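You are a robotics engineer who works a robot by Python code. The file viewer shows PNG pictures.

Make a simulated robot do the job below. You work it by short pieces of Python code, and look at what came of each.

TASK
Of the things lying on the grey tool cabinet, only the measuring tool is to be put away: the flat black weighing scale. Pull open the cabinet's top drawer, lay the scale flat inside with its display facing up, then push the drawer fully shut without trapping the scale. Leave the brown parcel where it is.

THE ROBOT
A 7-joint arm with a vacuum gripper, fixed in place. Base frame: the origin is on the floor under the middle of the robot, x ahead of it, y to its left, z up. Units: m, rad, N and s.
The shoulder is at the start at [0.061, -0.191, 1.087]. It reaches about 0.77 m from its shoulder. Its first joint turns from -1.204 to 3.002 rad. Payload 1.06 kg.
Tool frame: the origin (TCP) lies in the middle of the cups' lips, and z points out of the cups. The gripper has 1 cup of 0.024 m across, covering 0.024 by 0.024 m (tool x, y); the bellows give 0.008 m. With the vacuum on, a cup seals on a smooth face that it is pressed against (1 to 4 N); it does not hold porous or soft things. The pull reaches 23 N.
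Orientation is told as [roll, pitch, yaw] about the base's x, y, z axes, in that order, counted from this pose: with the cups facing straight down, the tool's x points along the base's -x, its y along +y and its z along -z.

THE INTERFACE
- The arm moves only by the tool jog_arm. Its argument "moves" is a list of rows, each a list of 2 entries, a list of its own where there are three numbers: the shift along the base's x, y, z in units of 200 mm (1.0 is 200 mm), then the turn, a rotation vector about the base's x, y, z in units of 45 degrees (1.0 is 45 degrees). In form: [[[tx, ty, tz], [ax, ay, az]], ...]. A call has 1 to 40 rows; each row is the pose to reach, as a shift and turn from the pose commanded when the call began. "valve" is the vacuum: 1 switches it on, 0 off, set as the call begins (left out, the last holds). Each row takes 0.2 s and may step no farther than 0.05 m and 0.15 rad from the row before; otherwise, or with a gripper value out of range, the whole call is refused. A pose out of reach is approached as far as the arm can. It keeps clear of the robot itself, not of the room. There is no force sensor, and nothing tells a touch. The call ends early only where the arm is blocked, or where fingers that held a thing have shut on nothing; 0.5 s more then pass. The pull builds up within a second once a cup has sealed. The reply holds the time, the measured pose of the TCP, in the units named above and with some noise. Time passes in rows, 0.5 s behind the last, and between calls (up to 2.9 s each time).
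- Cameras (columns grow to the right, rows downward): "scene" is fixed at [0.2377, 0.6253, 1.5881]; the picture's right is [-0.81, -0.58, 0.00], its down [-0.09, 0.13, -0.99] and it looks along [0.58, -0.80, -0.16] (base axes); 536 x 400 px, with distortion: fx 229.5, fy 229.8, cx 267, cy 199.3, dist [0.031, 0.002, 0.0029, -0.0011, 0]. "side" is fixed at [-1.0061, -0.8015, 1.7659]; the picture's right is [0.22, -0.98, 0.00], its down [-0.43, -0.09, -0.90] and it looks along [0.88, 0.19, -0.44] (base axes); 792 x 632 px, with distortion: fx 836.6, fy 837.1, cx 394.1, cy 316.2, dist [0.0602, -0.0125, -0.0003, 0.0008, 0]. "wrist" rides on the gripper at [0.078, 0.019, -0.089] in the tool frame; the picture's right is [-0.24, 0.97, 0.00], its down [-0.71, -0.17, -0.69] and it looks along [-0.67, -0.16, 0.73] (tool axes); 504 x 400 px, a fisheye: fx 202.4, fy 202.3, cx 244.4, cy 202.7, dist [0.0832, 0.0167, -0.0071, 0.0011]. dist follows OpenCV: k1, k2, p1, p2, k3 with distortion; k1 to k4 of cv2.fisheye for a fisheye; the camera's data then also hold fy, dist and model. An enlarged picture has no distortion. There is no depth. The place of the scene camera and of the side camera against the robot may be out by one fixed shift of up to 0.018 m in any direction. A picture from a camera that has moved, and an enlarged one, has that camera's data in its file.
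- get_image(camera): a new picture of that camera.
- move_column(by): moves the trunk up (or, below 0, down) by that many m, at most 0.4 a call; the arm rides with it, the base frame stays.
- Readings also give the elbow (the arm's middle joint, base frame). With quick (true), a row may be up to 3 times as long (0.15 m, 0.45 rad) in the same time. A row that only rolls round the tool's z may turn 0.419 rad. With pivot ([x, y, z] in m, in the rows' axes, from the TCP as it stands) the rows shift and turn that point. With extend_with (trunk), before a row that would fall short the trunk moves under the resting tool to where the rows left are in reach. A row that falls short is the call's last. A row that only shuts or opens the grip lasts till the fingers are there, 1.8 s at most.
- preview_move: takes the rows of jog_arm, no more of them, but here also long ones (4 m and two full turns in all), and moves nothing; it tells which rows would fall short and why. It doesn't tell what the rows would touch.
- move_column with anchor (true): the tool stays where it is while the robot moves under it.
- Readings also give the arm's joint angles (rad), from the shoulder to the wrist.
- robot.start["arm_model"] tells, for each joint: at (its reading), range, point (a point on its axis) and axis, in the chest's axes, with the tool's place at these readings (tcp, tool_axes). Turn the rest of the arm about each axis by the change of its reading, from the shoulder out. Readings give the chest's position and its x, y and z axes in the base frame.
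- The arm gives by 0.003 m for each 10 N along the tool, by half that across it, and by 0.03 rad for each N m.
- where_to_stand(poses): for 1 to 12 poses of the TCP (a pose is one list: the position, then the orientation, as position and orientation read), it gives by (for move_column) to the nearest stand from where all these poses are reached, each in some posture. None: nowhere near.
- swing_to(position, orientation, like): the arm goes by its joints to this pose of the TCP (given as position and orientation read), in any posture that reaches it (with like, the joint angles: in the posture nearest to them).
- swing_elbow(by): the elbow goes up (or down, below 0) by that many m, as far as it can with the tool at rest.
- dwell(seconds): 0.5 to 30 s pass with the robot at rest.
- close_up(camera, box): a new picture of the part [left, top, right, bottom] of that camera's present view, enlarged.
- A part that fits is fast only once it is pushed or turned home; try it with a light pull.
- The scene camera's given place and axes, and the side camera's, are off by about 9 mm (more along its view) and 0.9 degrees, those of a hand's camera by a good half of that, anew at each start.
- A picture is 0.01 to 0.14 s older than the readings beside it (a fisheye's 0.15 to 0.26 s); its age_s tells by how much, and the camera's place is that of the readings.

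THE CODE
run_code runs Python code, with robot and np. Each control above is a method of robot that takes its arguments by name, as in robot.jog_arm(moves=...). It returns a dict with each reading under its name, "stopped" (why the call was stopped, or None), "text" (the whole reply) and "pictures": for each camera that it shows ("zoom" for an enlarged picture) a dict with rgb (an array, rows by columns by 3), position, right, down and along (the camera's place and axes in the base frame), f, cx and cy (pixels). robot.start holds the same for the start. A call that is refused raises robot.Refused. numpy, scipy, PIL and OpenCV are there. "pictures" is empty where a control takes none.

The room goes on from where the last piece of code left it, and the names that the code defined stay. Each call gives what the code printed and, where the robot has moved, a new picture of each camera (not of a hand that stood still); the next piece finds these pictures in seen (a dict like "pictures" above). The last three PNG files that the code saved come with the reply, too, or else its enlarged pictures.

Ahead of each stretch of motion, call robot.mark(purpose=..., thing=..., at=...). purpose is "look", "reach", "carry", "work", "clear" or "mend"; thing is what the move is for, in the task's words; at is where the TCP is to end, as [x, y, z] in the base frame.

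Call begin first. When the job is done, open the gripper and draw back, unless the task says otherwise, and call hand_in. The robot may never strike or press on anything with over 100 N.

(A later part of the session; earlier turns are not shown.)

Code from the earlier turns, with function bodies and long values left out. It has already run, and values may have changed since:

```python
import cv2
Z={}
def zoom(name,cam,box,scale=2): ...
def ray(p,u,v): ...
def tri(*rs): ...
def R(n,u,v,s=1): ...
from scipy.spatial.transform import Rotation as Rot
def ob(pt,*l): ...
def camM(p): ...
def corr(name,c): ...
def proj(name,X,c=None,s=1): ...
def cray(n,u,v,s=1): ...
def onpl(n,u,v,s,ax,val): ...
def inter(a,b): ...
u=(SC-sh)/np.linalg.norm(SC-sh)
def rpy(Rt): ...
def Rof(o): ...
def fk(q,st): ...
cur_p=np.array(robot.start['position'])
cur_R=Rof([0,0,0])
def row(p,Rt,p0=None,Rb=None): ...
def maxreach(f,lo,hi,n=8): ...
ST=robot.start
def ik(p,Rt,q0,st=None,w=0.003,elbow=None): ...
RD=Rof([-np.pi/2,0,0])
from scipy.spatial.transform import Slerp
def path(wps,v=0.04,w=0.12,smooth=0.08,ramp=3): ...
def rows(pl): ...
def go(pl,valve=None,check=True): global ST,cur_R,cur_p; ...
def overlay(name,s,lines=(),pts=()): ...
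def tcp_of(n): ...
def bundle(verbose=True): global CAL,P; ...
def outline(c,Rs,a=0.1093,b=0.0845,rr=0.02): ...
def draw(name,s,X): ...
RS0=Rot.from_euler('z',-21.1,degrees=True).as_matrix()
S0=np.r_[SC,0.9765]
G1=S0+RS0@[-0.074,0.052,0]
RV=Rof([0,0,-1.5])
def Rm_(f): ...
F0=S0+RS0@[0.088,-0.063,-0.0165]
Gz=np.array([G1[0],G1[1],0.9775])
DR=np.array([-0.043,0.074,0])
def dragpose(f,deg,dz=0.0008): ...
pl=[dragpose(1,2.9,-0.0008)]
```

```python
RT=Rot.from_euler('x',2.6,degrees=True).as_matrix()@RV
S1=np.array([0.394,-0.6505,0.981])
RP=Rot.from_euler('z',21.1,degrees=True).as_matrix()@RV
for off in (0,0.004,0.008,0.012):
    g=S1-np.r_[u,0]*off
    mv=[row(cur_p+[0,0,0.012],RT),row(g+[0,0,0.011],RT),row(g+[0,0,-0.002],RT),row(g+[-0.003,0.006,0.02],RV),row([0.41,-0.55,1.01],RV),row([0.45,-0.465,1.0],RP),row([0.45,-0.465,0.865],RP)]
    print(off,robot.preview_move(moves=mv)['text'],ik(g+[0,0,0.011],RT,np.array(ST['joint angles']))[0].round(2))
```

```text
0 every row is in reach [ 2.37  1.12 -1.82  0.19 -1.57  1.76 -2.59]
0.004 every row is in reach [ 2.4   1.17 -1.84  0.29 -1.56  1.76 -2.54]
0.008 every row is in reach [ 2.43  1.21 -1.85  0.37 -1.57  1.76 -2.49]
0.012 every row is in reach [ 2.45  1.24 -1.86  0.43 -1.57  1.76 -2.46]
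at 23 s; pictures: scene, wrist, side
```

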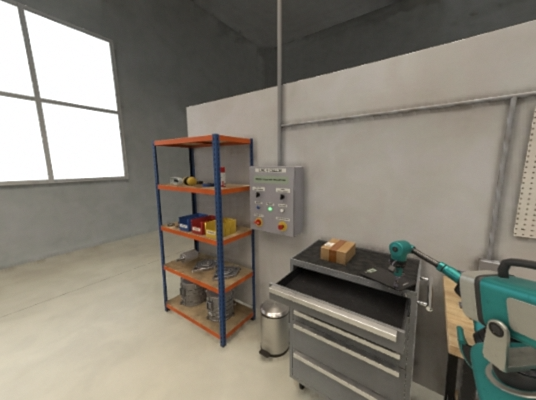

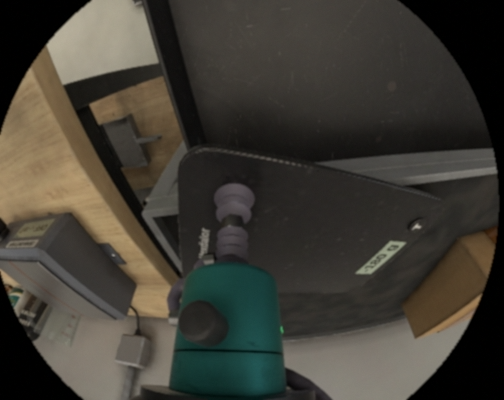

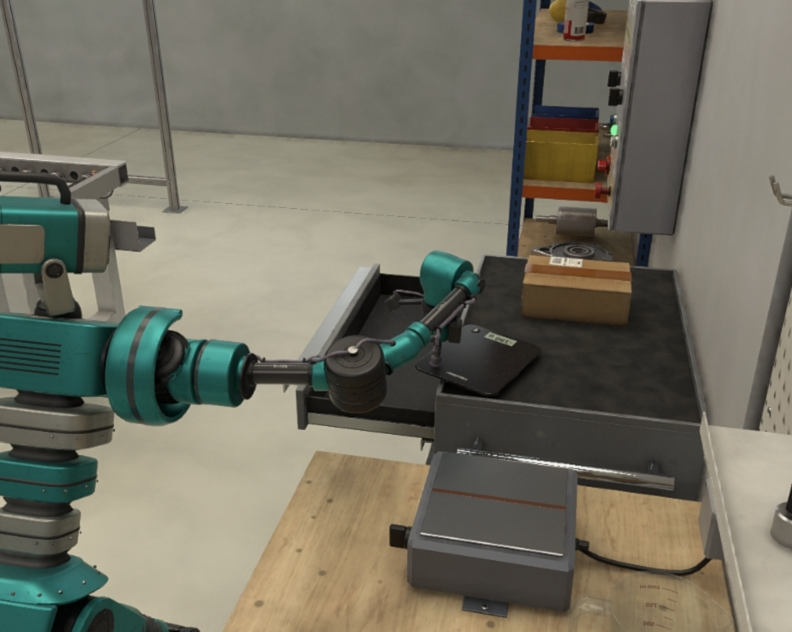

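```python
G2=S1-np.r_[u,0]*0.005
robot.mark(purpose='reach',thing='the flat black weighing scale',at=G2.tolist())
pl=[(cur_p+[0,0,-0.0006],cur_R)]*3+path([(cur_p+[0.002,-0.003,0.015],RT,0.01),(G2+[-0.003,0.004,0.015],RT,0.022),(G2+[0,0,0.008],RT,0.008)],smooth=0.06,ramp=1)
r=go(pl,valve=0)
zoom('d12','side',[405,300,557,420],1.3)
zoom('s10','scene',[340,240,430,307],2)
RS1=Rot.from_euler('x',2.6,degrees=True).as_matrix()@RS0
draw('d12',1.3,outline(S1-[0,0,0.001],RS1));draw('s10',2,outline(S1-[0,0,0.001],RS1))
```

```text
11 rows; t: 26.2
position: [0.3921, -0.6457, 0.9906]
orientation: [0.001, 0.044, -1.496]
joint angles: [2.403, 1.18, -1.857, 0.309, -1.552, 1.752, -2.532]
elbow: [0.1936, -0.4587, 1.1318]
joints allow a turn about the tool's z of: [5.411, -0.349]
trunk travel left (down, up): [-0.382, 0.111]
chest position: [0.0421, -0.0006, 1.0967]
chest axes: [[0.8922, 0.0, -0.4516], [0.0, 1.0, -0.0001], [0.4516, 0.0001, 0.8922]] 
stopped None err [0.001  0.0007 0.0016]
d12 5.22 times; it has an f, cx and cy of its own (632, 792, 3) 4370.1 -56.9 87.6
s10 5.95 times; it has an f, cx and cy of its own (396, 536, 3) 1366.3 -424.9 -236.0
at 26 s; pictures: scene, wrist, side, d12.png, s10.png
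```

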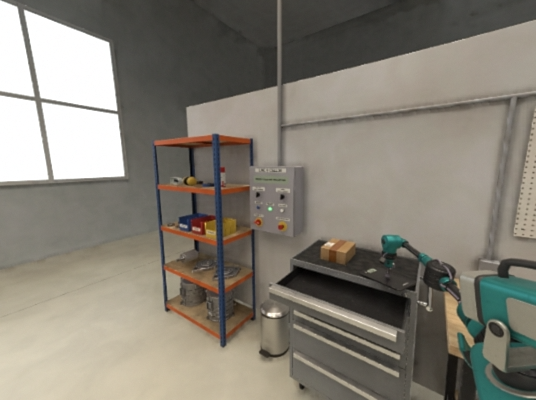

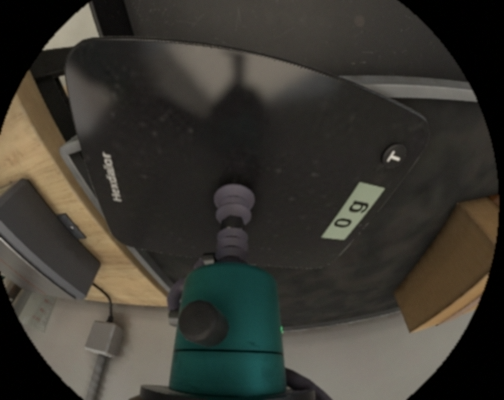

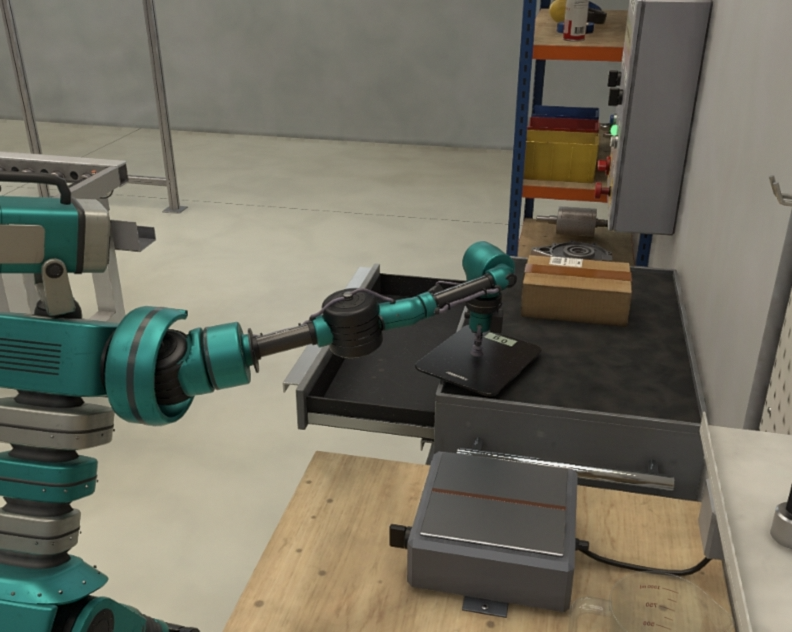

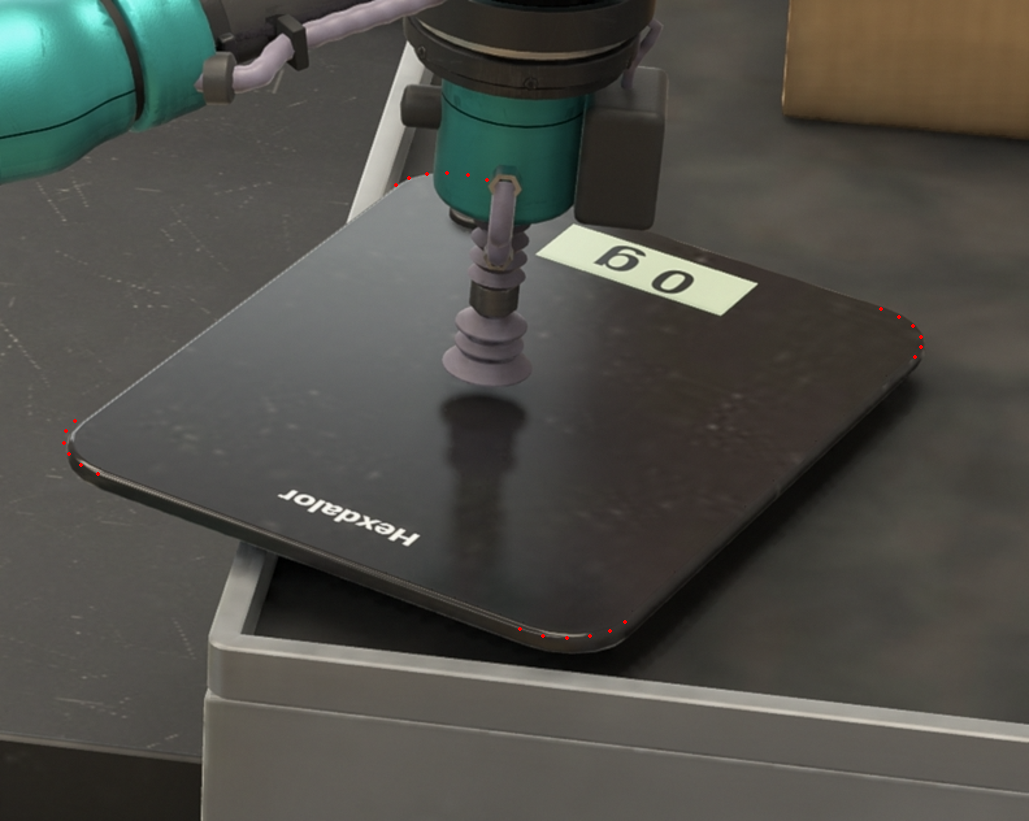

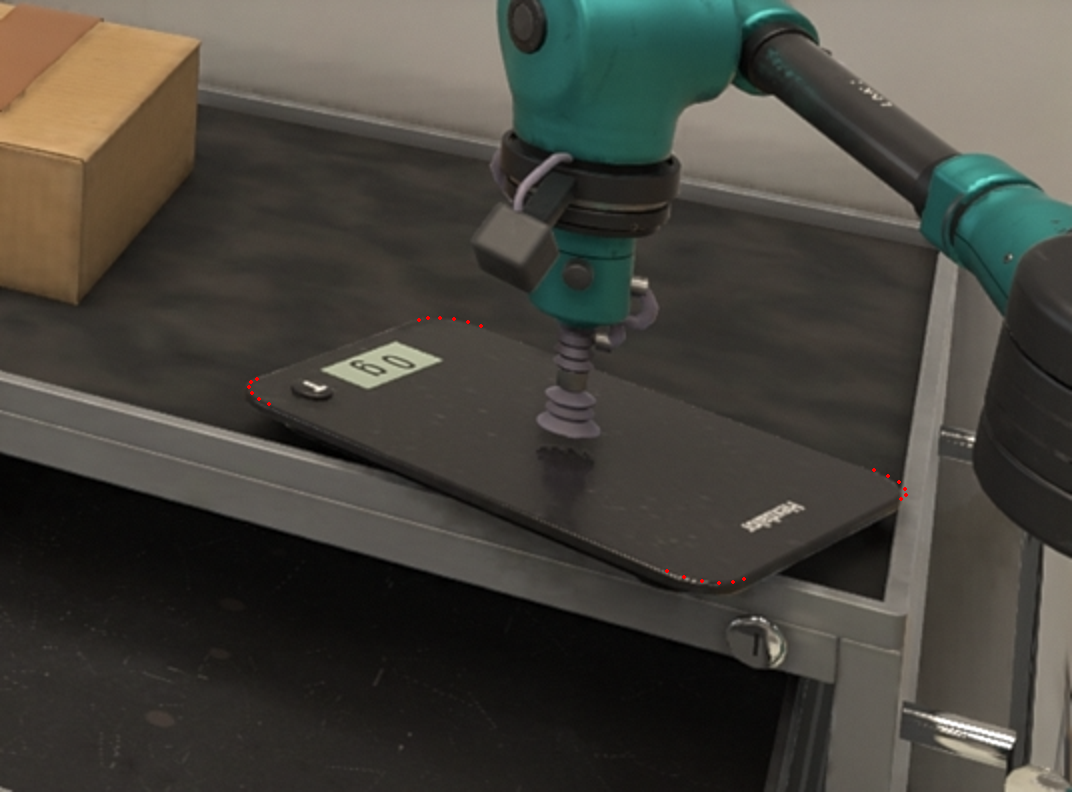

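```python
pl=[(np.array([G2[0],G2[1],z]),RT) for z in (0.984,0.980,0.978,0.978)]
r=go(pl,valve=1)
zoom('d13','side',[405,300,557,420],1.3)
```

```text
4 rows; t: 27.1
position: [0.392, -0.6469, 0.9815]
orientation: [0.005, 0.043, -1.505]
joint angles: [2.375, 1.187, -1.848, 0.314, -1.536, 1.733, -2.522]
elbow: [0.1938, -0.4635, 1.1268]
joints allow a turn about the tool's z of: [5.411, -0.349]
trunk travel left (down, up): [-0.382, 0.111]
chest position: [0.0417, -0.0002, 1.0968]
chest axes: [[0.8924, -0.0002, -0.4513], [0.0, 1.0, -0.0005], [0.4513, 0.0004, 0.8924]] 
stopped None err [ 0.0009 -0.0005  0.0035]
d13 5.22 times; it has an f, cx and cy of its own (632, 792, 3) 4370.1 -56.9 87.6
at 27 s; pictures: scene, wrist, side, d13.png
```

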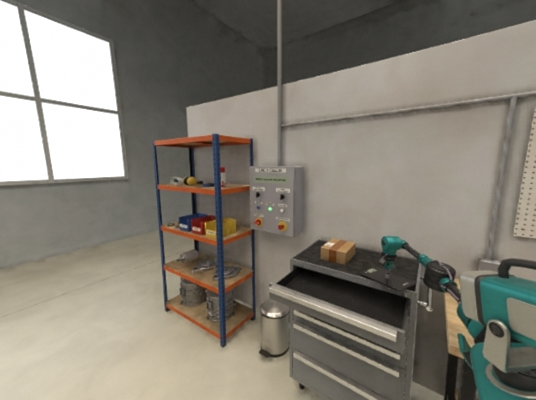

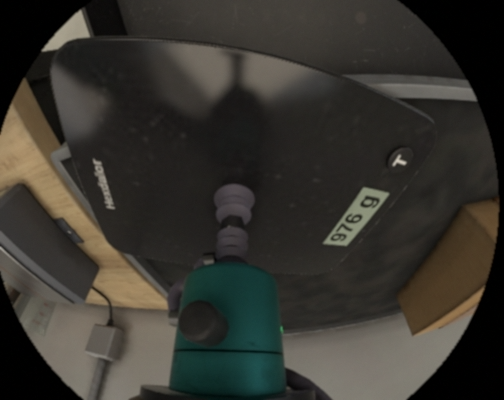

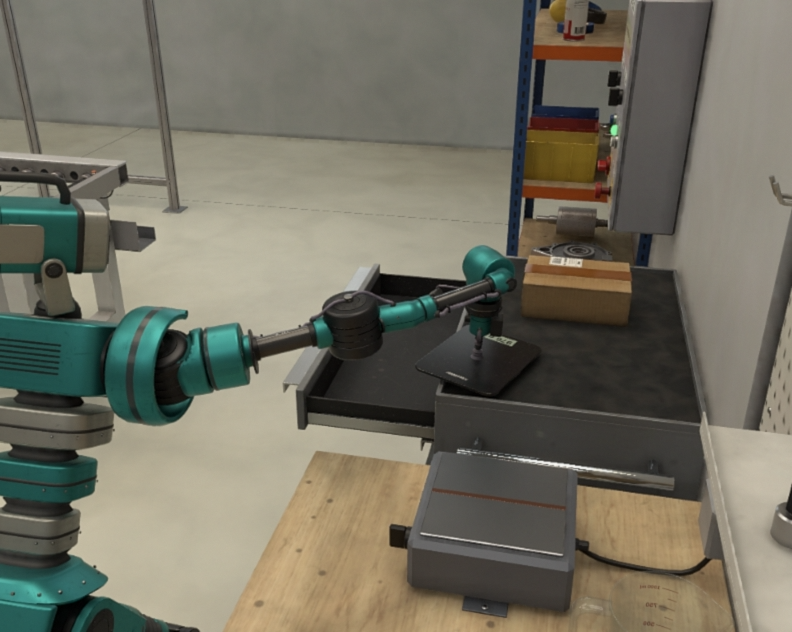

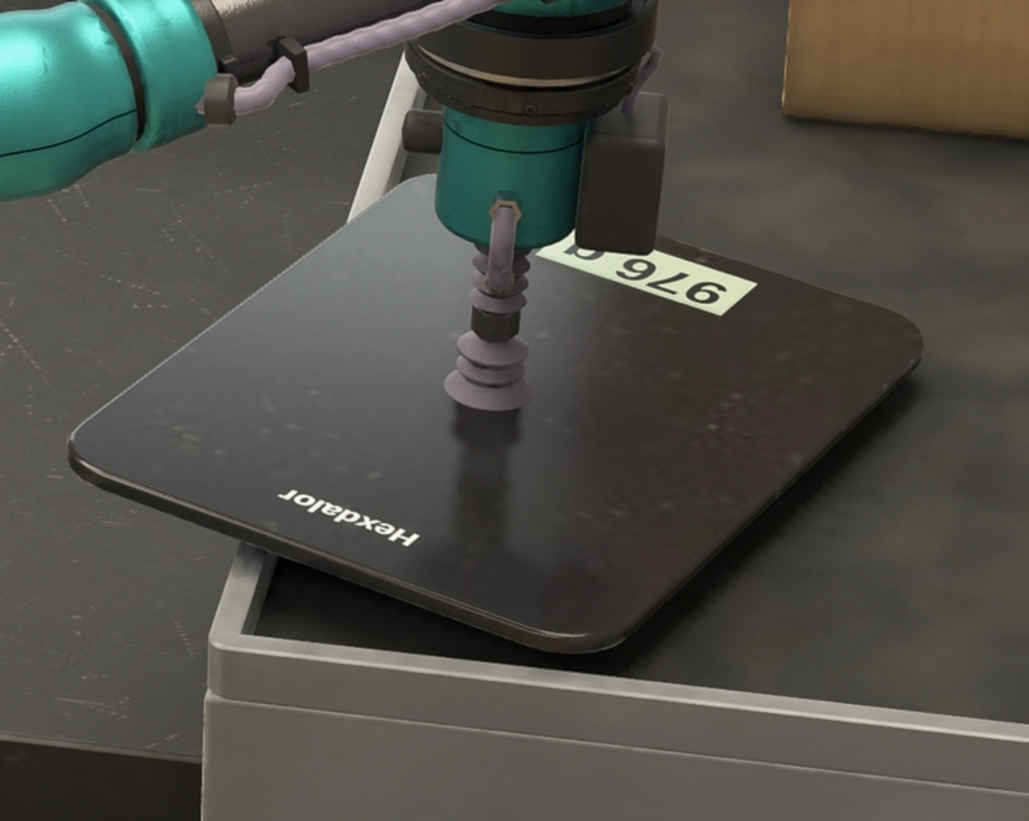

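```python
PL=np.array([0.46,-0.460,0.869])
robot.mark(purpose='carry',thing='the flat black weighing scale',at=PL.tolist())
pl=path([(G2+[-0.002,0.004,0.018],Rot.from_euler('x',1.0,degrees=True).as_matrix()@RV,0.008),([0.394,-0.62,1.012],RV,0.018),([0.455,-0.472,1.008],RP,0.025),([PL[0],PL[1],0.992],RP,0.015)],smooth=0.05,ramp=2)
r=go(pl,valve=1)
zoom('d14','side',[270,250,500,480],1.3)
zoom('s11','scene',[310,240,430,340],2)
Sc=np.array(r['position'])+[0.004,-0.003,-0.002]
draw('d14',1.3,outline(Sc,np.eye(3)));draw('s11',2,outline(Sc,np.eye(3)))
```

```text
14 rows; t: 30.2
position: [0.4601, -0.4591, 0.9923]
orientation: [-0.003, -0.001, -1.132]
joint angles: [2.396, 1.222, -1.78, 1.143, -1.513, 1.737, -2.096]
elbow: [0.1832, -0.466, 1.1282]
joints allow a turn about the tool's z of: [5.061, -0.873]
trunk travel left (down, up): [-0.382, 0.111]
chest position: [0.0422, -0.0009, 1.0967]
chest axes: [[0.8921, 0.0001, -0.4518], [0.0, 1.0, 0.0002], [0.4518, -0.0002, 0.8921]] 
stopped None err [0.0001 0.0009 0.0003]
d14 2.76 times; it has an f, cx and cy of its own (632, 792, 3) 2304.9 421.0 182.1
s11 4.02 times; it has an f, cx and cy of its own (396, 536, 3) 922.6 -140.0 -159.5
at 30 s; pictures: scene, wrist, side, d14.png, s11.png
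```

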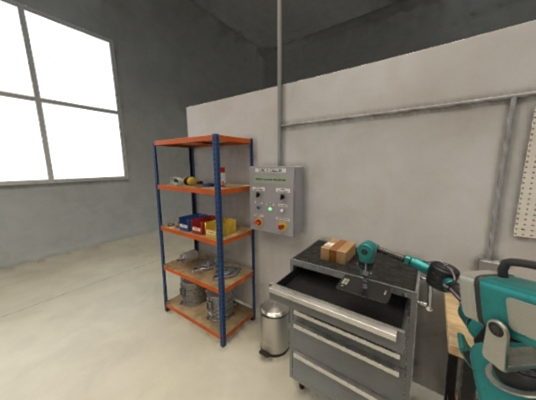

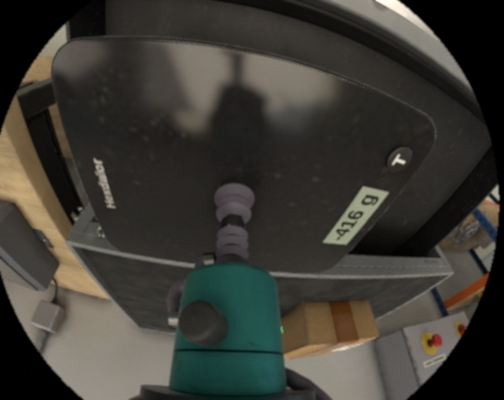

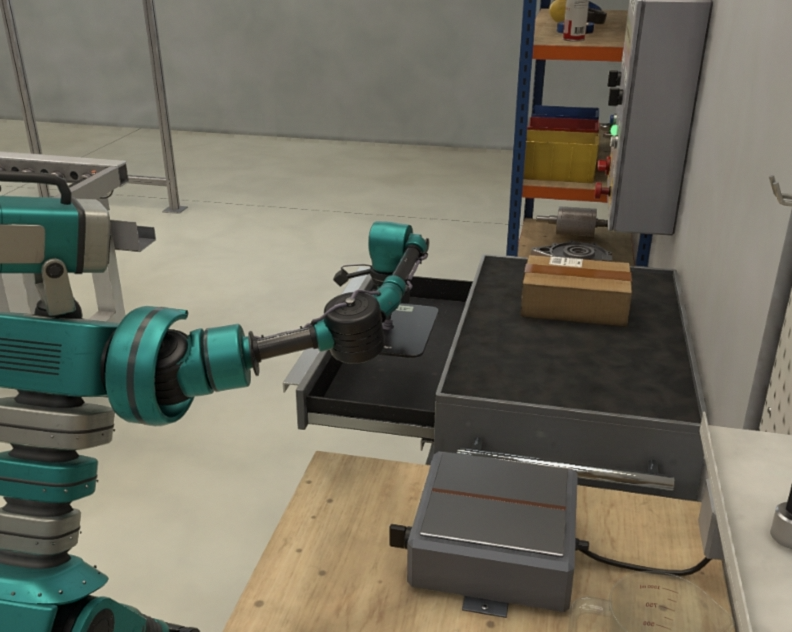

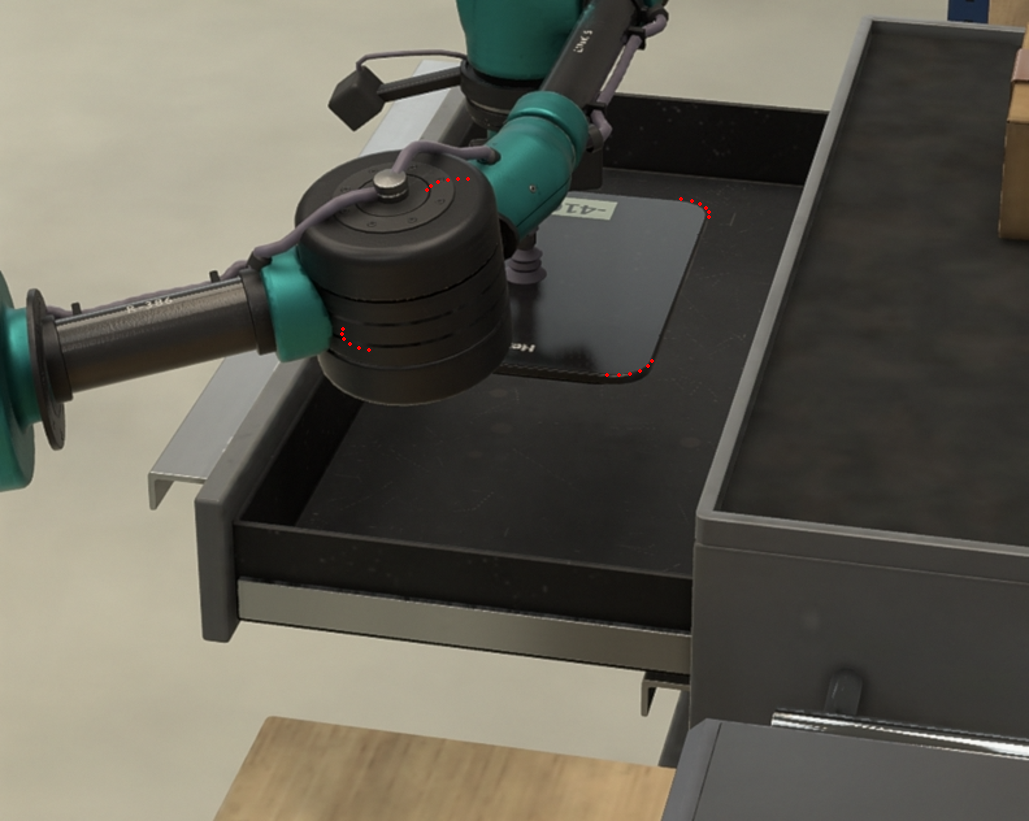

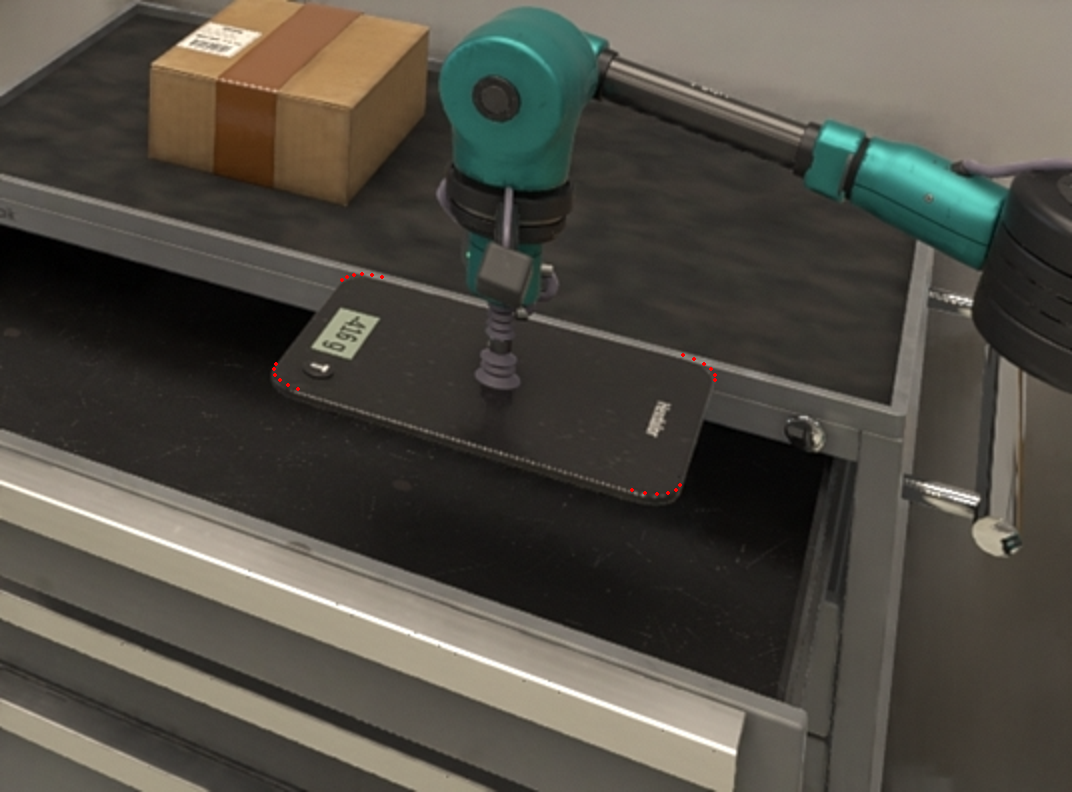

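```python
pl=[(np.array([PL[0],-0.462,z]),RP) for z in (0.984,0.966,0.943,0.920,0.900,0.886,0.877,0.872,0.8695,0.868)]
r=go(pl,valve=1)
zoom('d15','side',[300,310,470,445],1.3)
```

```text
10 rows; t: 32.3
position: [0.4603, -0.4615, 0.8707]
orientation: [0.002, 0.0, -1.133]
joint angles: [2.175, 1.246, -1.888, 1.176, -1.457, 1.41, -2.094]
elbow: [0.1812, -0.4696, 1.0945]
joints allow a turn about the tool's z of: [5.061, -0.873]
trunk travel left (down, up): [-0.382, 0.111]
chest position: [0.0429, 0.0004, 1.097]
chest axes: [[0.8917, 0.0, -0.4526], [0.0, 1.0, -0.0001], [0.4526, 0.0001, 0.8917]] 
stopped None err [0.0003 0.0005 0.0027]
d15 4.66 times; it has an f, cx and cy of its own (632, 792, 3) 3900.9 438.4 30.6
at 32 s; pictures: scene, wrist, side, d15.png
```

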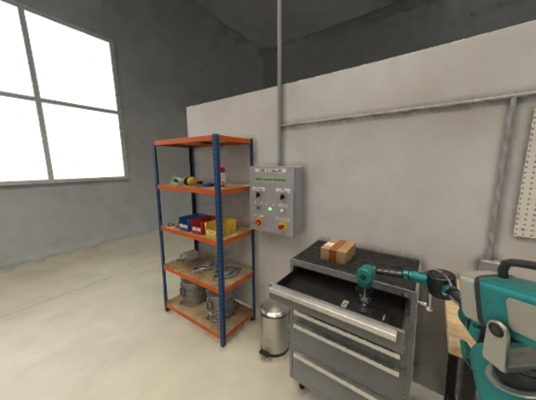

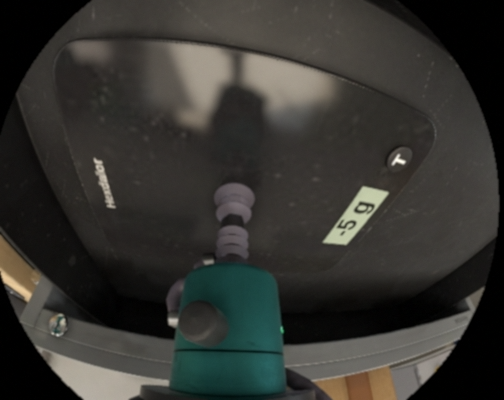

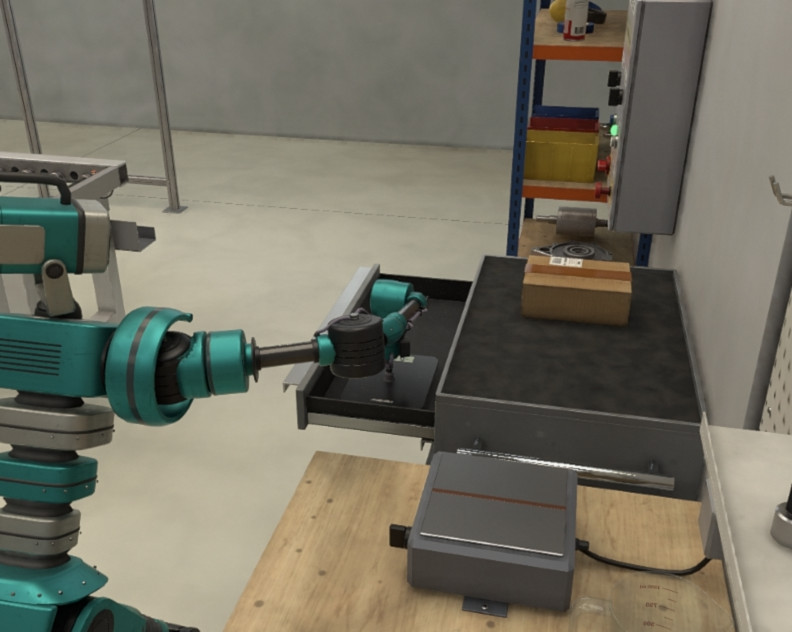

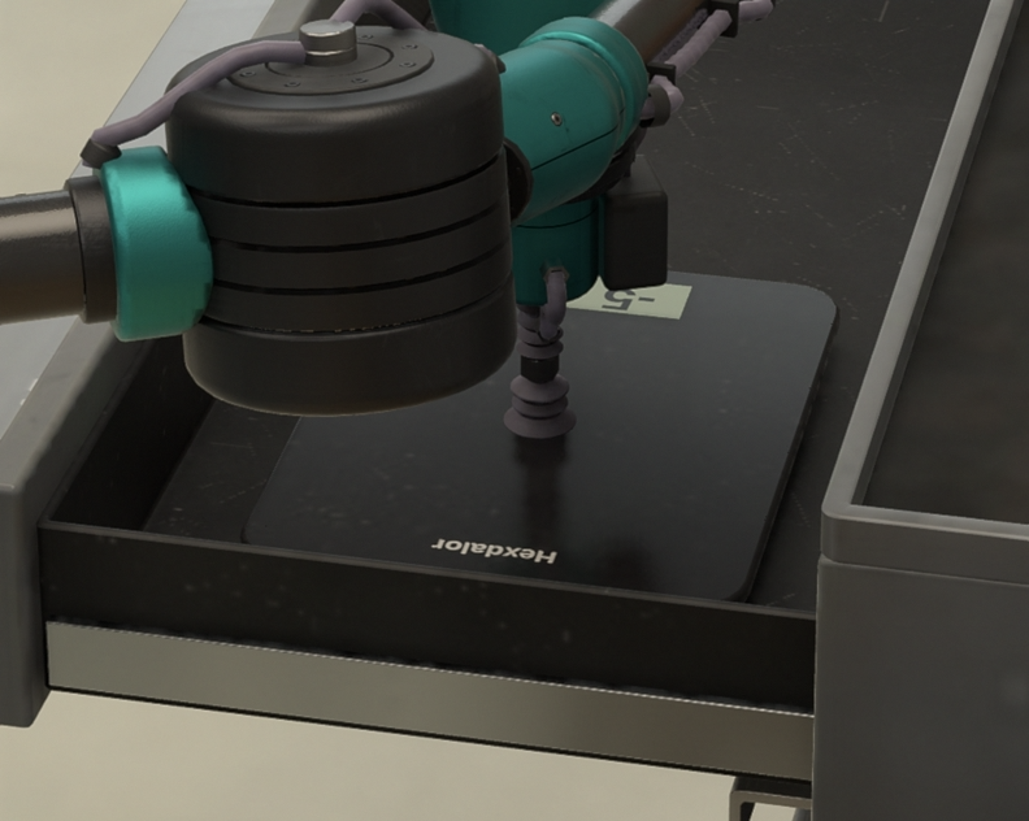

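```python
sl2=Slerp([0,1],Rot.from_matrix([RP,RD]))
R2=lambda f: sl2(f).as_matrix()
pl=[(cur_p,RP)]*3+path([([0.46,-0.461,0.895],RP,0.015),([0.465,-0.445,0.98],R2(0.08),0.035),([0.50,-0.34,0.995],R2(0.42)),([0.523,-0.255,0.96],R2(0.75)),([0.525,-0.257,0.868],RD,0.03)],w=0.135,smooth=0.035,ramp=2)
q=np.array(ST['joint angles'])
for p_,R_ in pl[2:]:
    q,e=ik(p_,R_,q);print(p_.round(3),q.round(2),round(e,4),fk(q,ST)[2][3].round(3),(p_+R_@[0.095,0.023,-0.095]).round(3))
print(robot.preview_move(moves=rows(pl)+[row([0.525,-0.595,0.866],RD)])['text'])
```

```text
[ 0.46  -0.462  0.868] [ 2.17  1.24 -1.89  1.17 -1.45  1.4  -2.1 ] 0.0 [ 0.183 -0.468  1.094] [ 0.44  -0.366  0.963]
[ 0.46  -0.462  0.872] [ 2.17  1.25 -1.89  1.17 -1.46  1.41 -2.1 ] 0.0 [ 0.183 -0.468  1.095] [ 0.44  -0.366  0.967]
[ 0.46  -0.461  0.883] [ 2.2   1.25 -1.88  1.18 -1.46  1.44 -2.1 ] 0.0 [ 0.182 -0.468  1.099] [ 0.44  -0.365  0.978]
[ 0.461 -0.459  0.905] [ 2.25  1.24 -1.87  1.19 -1.49  1.51 -2.09] 0.0 [ 0.183 -0.468  1.105] [ 0.441 -0.362  0.998]
[ 0.462 -0.453  0.936] [ 2.32  1.21 -1.86  1.19 -1.53  1.61 -2.08] 0.0 [ 0.189 -0.464  1.116] [ 0.443 -0.353  1.026]
[ 0.465 -0.445  0.967] [ 2.39  1.17 -1.86  1.19 -1.57  1.71 -2.08] 0.0 [ 0.199 -0.457  1.129] [ 0.445 -0.341  1.052]
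[ 0.47  -0.429  0.981] [ 2.42  1.09 -1.88  1.19 -1.61  1.78 -2.07] 0.0 [ 0.215 -0.446  1.14 ] [ 0.449 -0.319  1.06 ]
[ 0.478 -0.407  0.985] [ 2.43  1.   -1.9   1.2  -1.65  1.84 -2.06] 0.0 [ 0.236 -0.43   1.149] [ 0.454 -0.291  1.054]
[ 0.485 -0.384  0.989] [ 2.43  0.9  -1.93  1.2  -1.69  1.89 -2.06] 0.0 [ 0.257 -0.411  1.157] [ 0.458 -0.264  1.047]
[ 0.493 -0.362  0.992] [ 2.42  0.8  -1.96  1.19 -1.73  1.94 -2.07] 0.0 [ 0.278 -0.388  1.163] [ 0.461 -0.239  1.04 ]
[ 0.5   -0.341  0.992] [ 2.41  0.69 -1.99  1.17 -1.76  1.99 -2.09] 0.0 [ 0.297 -0.364  1.167] [ 0.463 -0.215  1.03 ]
[ 0.505 -0.321  0.987] [ 2.41  0.59 -2.07  1.15 -1.77  2.01 -2.11] 0.0 [ 0.313 -0.338  1.17 ] [ 0.462 -0.195  1.015]
[ 0.51  -0.302  0.98 ] [ 2.4   0.48 -2.17  1.12 -1.75  2.01 -2.14] 0.0 [ 0.327 -0.308  1.172] [ 0.461 -0.177  0.998]
[ 0.515 -0.284  0.972] [ 2.39  0.36 -2.26  1.08 -1.74  2.01 -2.17] 0.0 [ 0.339 -0.277  1.171] [ 0.459 -0.16   0.981]
[ 0.52  -0.266  0.963] [ 2.37  0.25 -2.35  1.04 -1.73  2.01 -2.21] 0.0 [ 0.349 -0.245  1.165] [ 0.456 -0.146  0.964]
[ 0.523 -0.257  0.946] [ 2.32  0.16 -2.42  1.01 -1.76  2.01 -2.25] 0.0 [ 0.356 -0.221  1.15 ] [ 0.451 -0.141  0.939]
[ 0.524 -0.256  0.921] [ 2.25  0.11 -2.47  0.98 -1.82  2.   -2.29] 0.0 [ 0.361 -0.206  1.128] [ 0.444 -0.146  0.908]
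[ 0.524 -0.256  0.895] [ 2.16  0.06 -2.53  0.94 -1.88  1.99 -2.32] 0.0 [ 0.363 -0.191  1.102] [ 0.437 -0.153  0.876]
[ 0.525 -0.257  0.875] [ 2.09  0.02 -2.57  0.9  -1.94  1.99 -2.36] 0.0 [ 0.363 -0.181  1.08 ] [ 0.432 -0.16   0.852]
[ 0.525 -0.257  0.868] [ 2.07  0.01 -2.57  0.89 -1.97  2.   -2.37] 0.0 [ 0.363 -0.179  1.072] [ 0.43  -0.162  0.845]
every row is in reach
at 32 s; pictures: scene, wrist, side
```

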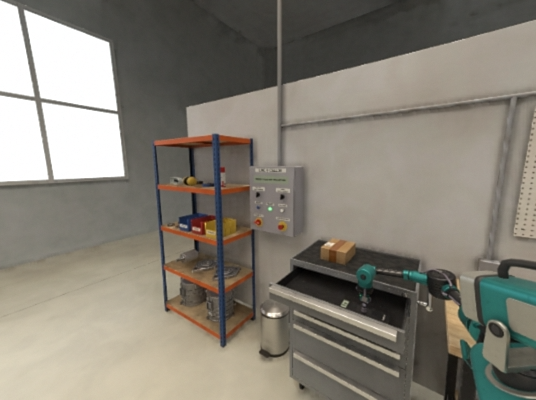

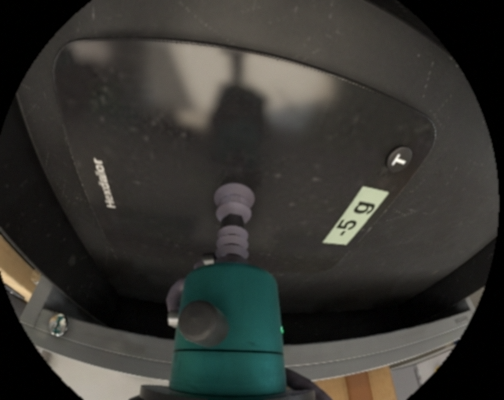

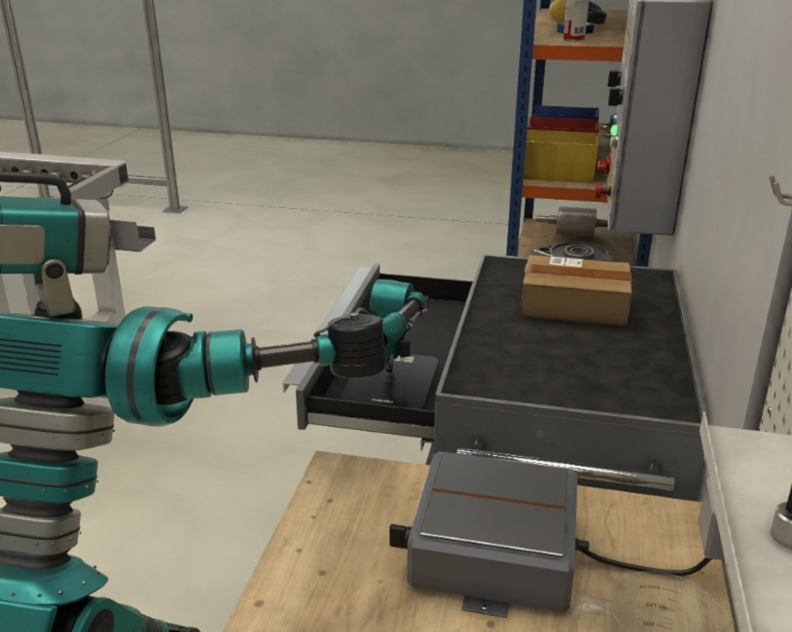

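```python
robot.mark(purpose='clear',thing='the flat black weighing scale',at=[0.46,-0.461,0.895])
r=go([(cur_p,RP)]*3+[(np.array([0.46,-0.462,0.876]),RP),(np.array([0.46,-0.461,0.895]),RP)],valve=0)
zoom('d16','side',[300,310,470,445],1.3)
A=Z['d15']['rgb'][405:440,325:435].astype(np.uint8);m=cv2.matchTemplate(Z['d16']['rgb'].astype(np.uint8),A,cv2.TM_CCOEFF_NORMED);_,sc,_,loc=cv2.minMaxLoc(m);print(sc,loc)
if sc>0.8 and abs(loc[1]-405)<=4:
    robot.mark(purpose='reach',thing="the cabinet's top drawer",at=[0.525,-0.317,0.866])
    r=go(path([([0.465,-0.445,0.98],R2(0.08),0.035),([0.50,-0.34,0.995],R2(0.42)),([0.523,-0.255,0.96],R2(0.75)),([0.525,-0.259,0.868],RD,0.03)],w=0.135,smooth=0.04,ramp=2))
zoom('d17','side',[270,250,500,480],1.3)
zoom('s12','scene',[310,240,430,340],2)
```

```text
5 rows; t: 34.2
position: [0.4595, -0.4614, 0.8965]
orientation: [0.002, 0.0, -1.133]
joint angles: [2.222, 1.255, -1.859, 1.187, -1.475, 1.484, -2.091]
elbow: [0.1798, -0.4705, 1.1024]
joints allow a turn about the tool's z of: [5.061, -0.873]
trunk travel left (down, up): [-0.382, 0.111]
chest position: [0.0432, 0.0003, 1.0968]
chest axes: [[0.8915, 0.0, -0.453], [0.0, 1.0, 0.0], [0.453, 0.0, 0.8915]] 
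stopped None err [-0.0005 -0.0004  0.0015]
d16 4.66 times; it has an f, cx and cy of its own (632, 792, 3) 3900.9 438.4 30.6
0.9971466660499573 (325, 405)
18 rows; t: 38.3
position: [0.5261, -0.2577, 0.867]
orientation: [-1.57, 0.004, 0.0]
joint angles: [2.068, 0.005, -2.581, 0.88, -1.957, 1.988, -2.375]
elbow: [0.3639, -0.1756, 1.0682]
joints allow a turn about the tool's z of: [5.236, -0.524]
trunk travel left (down, up): [-0.382, 0.111]
chest position: [0.0431, 0.0003, 1.0969]
chest axes: [[0.8916, 0.0, -0.4528], [0.0, 1.0, 0.0], [0.4528, 0.0, 0.8916]] 
stopped None err [ 0.0011  0.0013 -0.001 ]
d17 2.76 times; it has an f, cx and cy of its own (632, 792, 3) 2304.9 421.0 182.1
s12 4.02 times; it has an f, cx and cy of its own (396, 536, 3) 922.6 -140.0 -159.5
at 38 s; pictures: scene, wrist, side, d16.png, d17.png, s12.png
```

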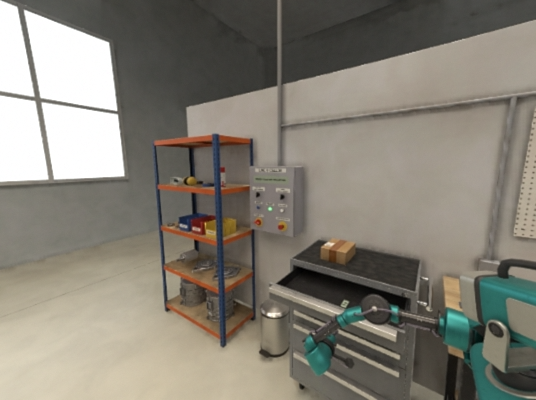

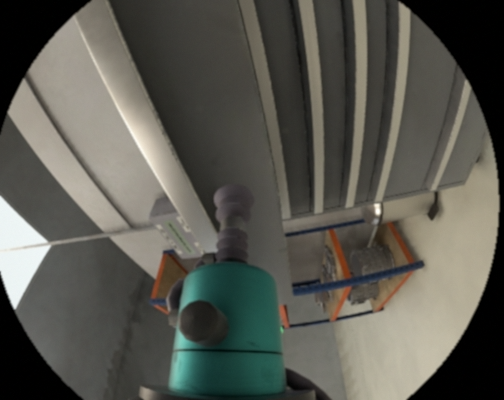

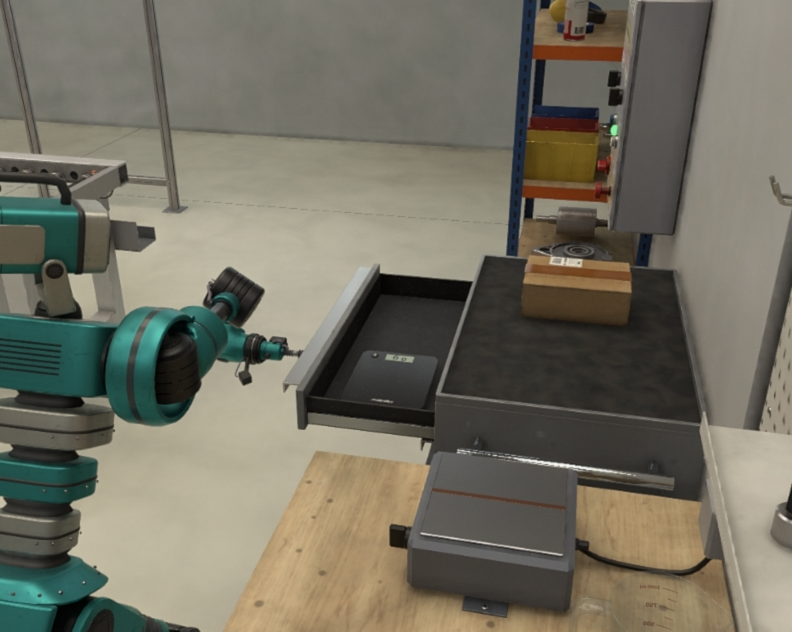

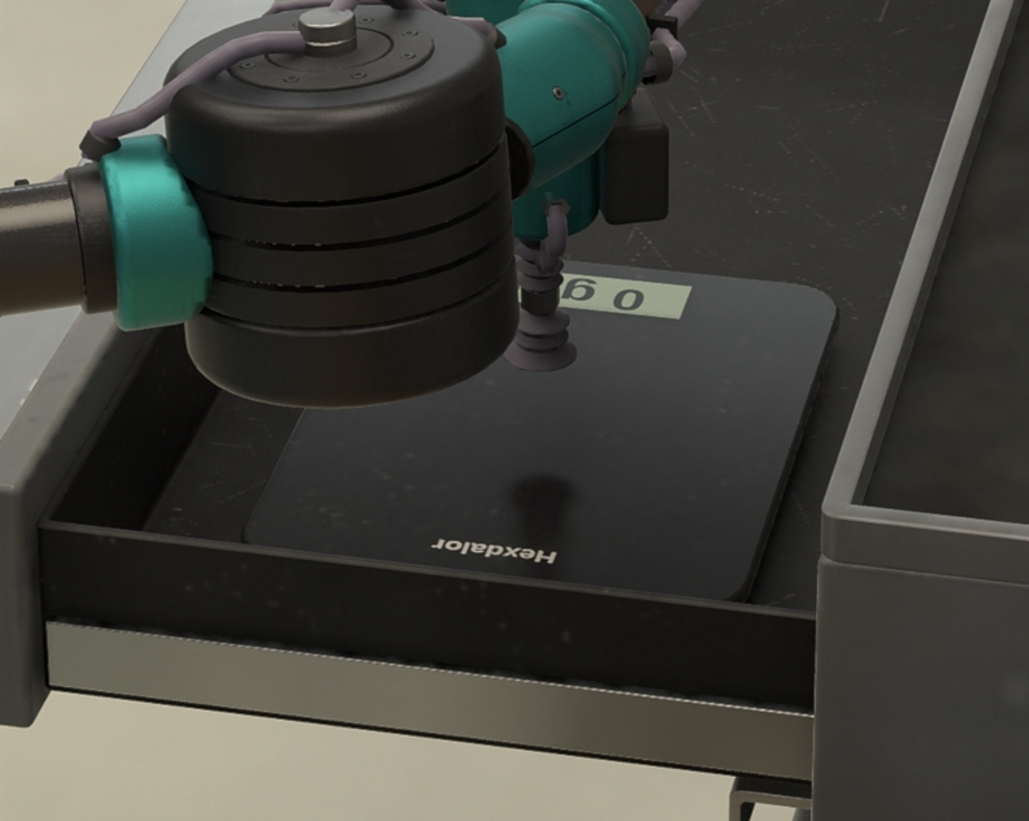

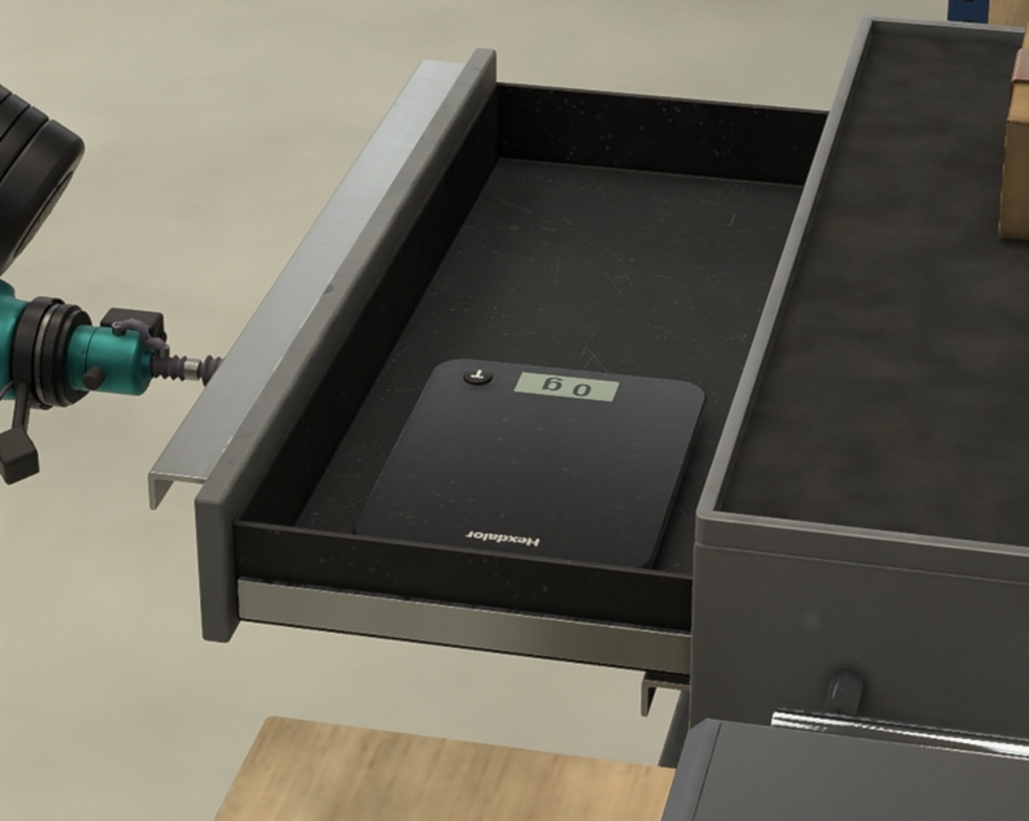

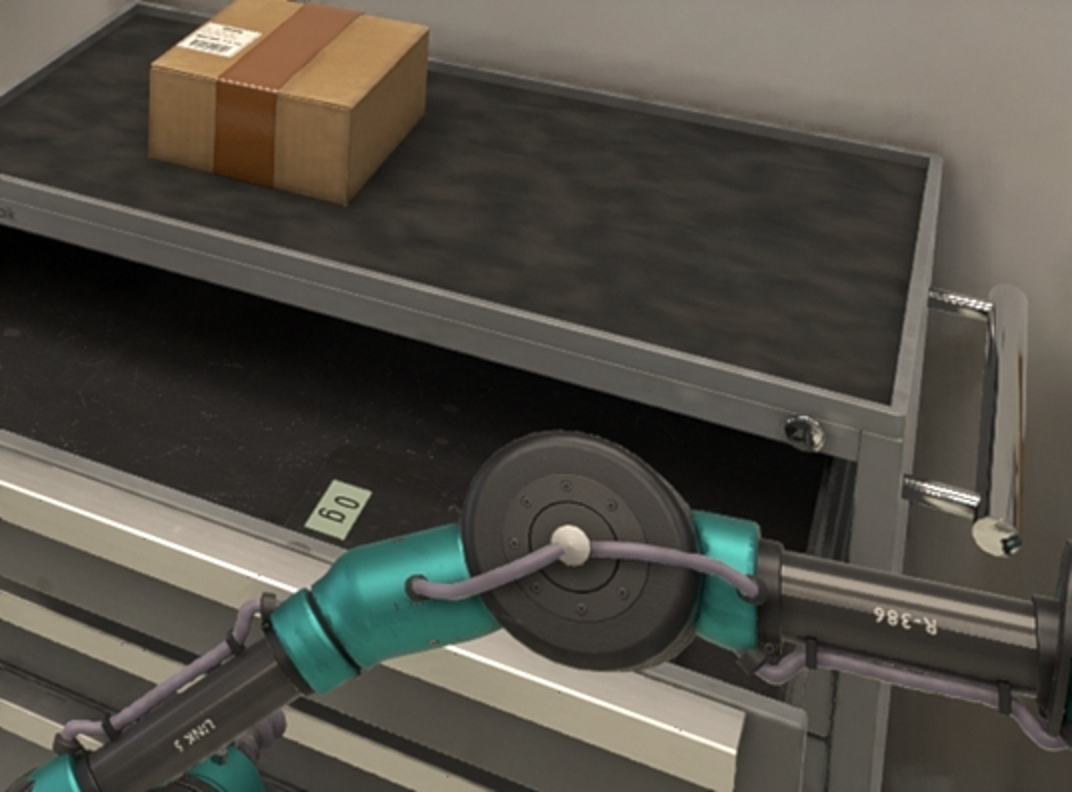

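```python
robot.mark(purpose='work',thing="the cabinet's top drawer",at=[0.525,-0.59,0.866])
ys=[-0.270,-0.290,-0.306,-0.316,-0.326,-0.340]+list(np.arange(-0.36,-0.541,-0.02))+[-0.557,-0.570,-0.580,-0.587,-0.592,-0.595,-0.596]
r=go([(np.array([0.525,y,0.866]),RD) for y in ys],valve=0)
zoom('d18','side',[400,370,532,475],1.3)
def shift(a,b,box):
    A=Z[a]['rgb'][box[1]:box[3],box[0]:box[2]].astype(np.uint8);m=cv2.matchTemplate(Z[b]['rgb'].astype(np.uint8),A,cv2.TM_CCOEFF_NORMED);_,sc,_,loc=cv2.minMaxLoc(m);return round(sc,3),loc[0]-box[0],loc[1]-box[1]
print('rail',shift('d2','d18',(110,150,190,250)),'cabinet',shift('d2','d18',(215,110,290,200)))
```

```text
23 rows; t: 43.1
position: [0.5245, -0.5934, 0.8657]
orientation: [-1.568, 0.002, 0.001]
joint angles: [1.96, 0.628, -2.398, 0.661, -2.496, 1.442, -2.59]
elbow: [0.3139, -0.352, 1.0467]
joints allow a turn about the tool's z of: [5.585, -0.349]
trunk travel left (down, up): [-0.382, 0.111]
chest position: [0.0432, 0.0006, 1.097]
chest axes: [[0.8916, -0.0001, -0.4528], [0.0, 1.0, -0.0003], [0.4528, 0.0002, 0.8916]] 
stopped None err [-0.0005  0.0026 -0.0003]
d18 6.01 times; it has an f, cx and cy of its own (632, 792, 3) 5027.6 -35.1 -321.2
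rail (0.992, 0, 0) cabinet (0.998, 0, 0)
at 43 s; pictures: scene, wrist, side, d18.png
```

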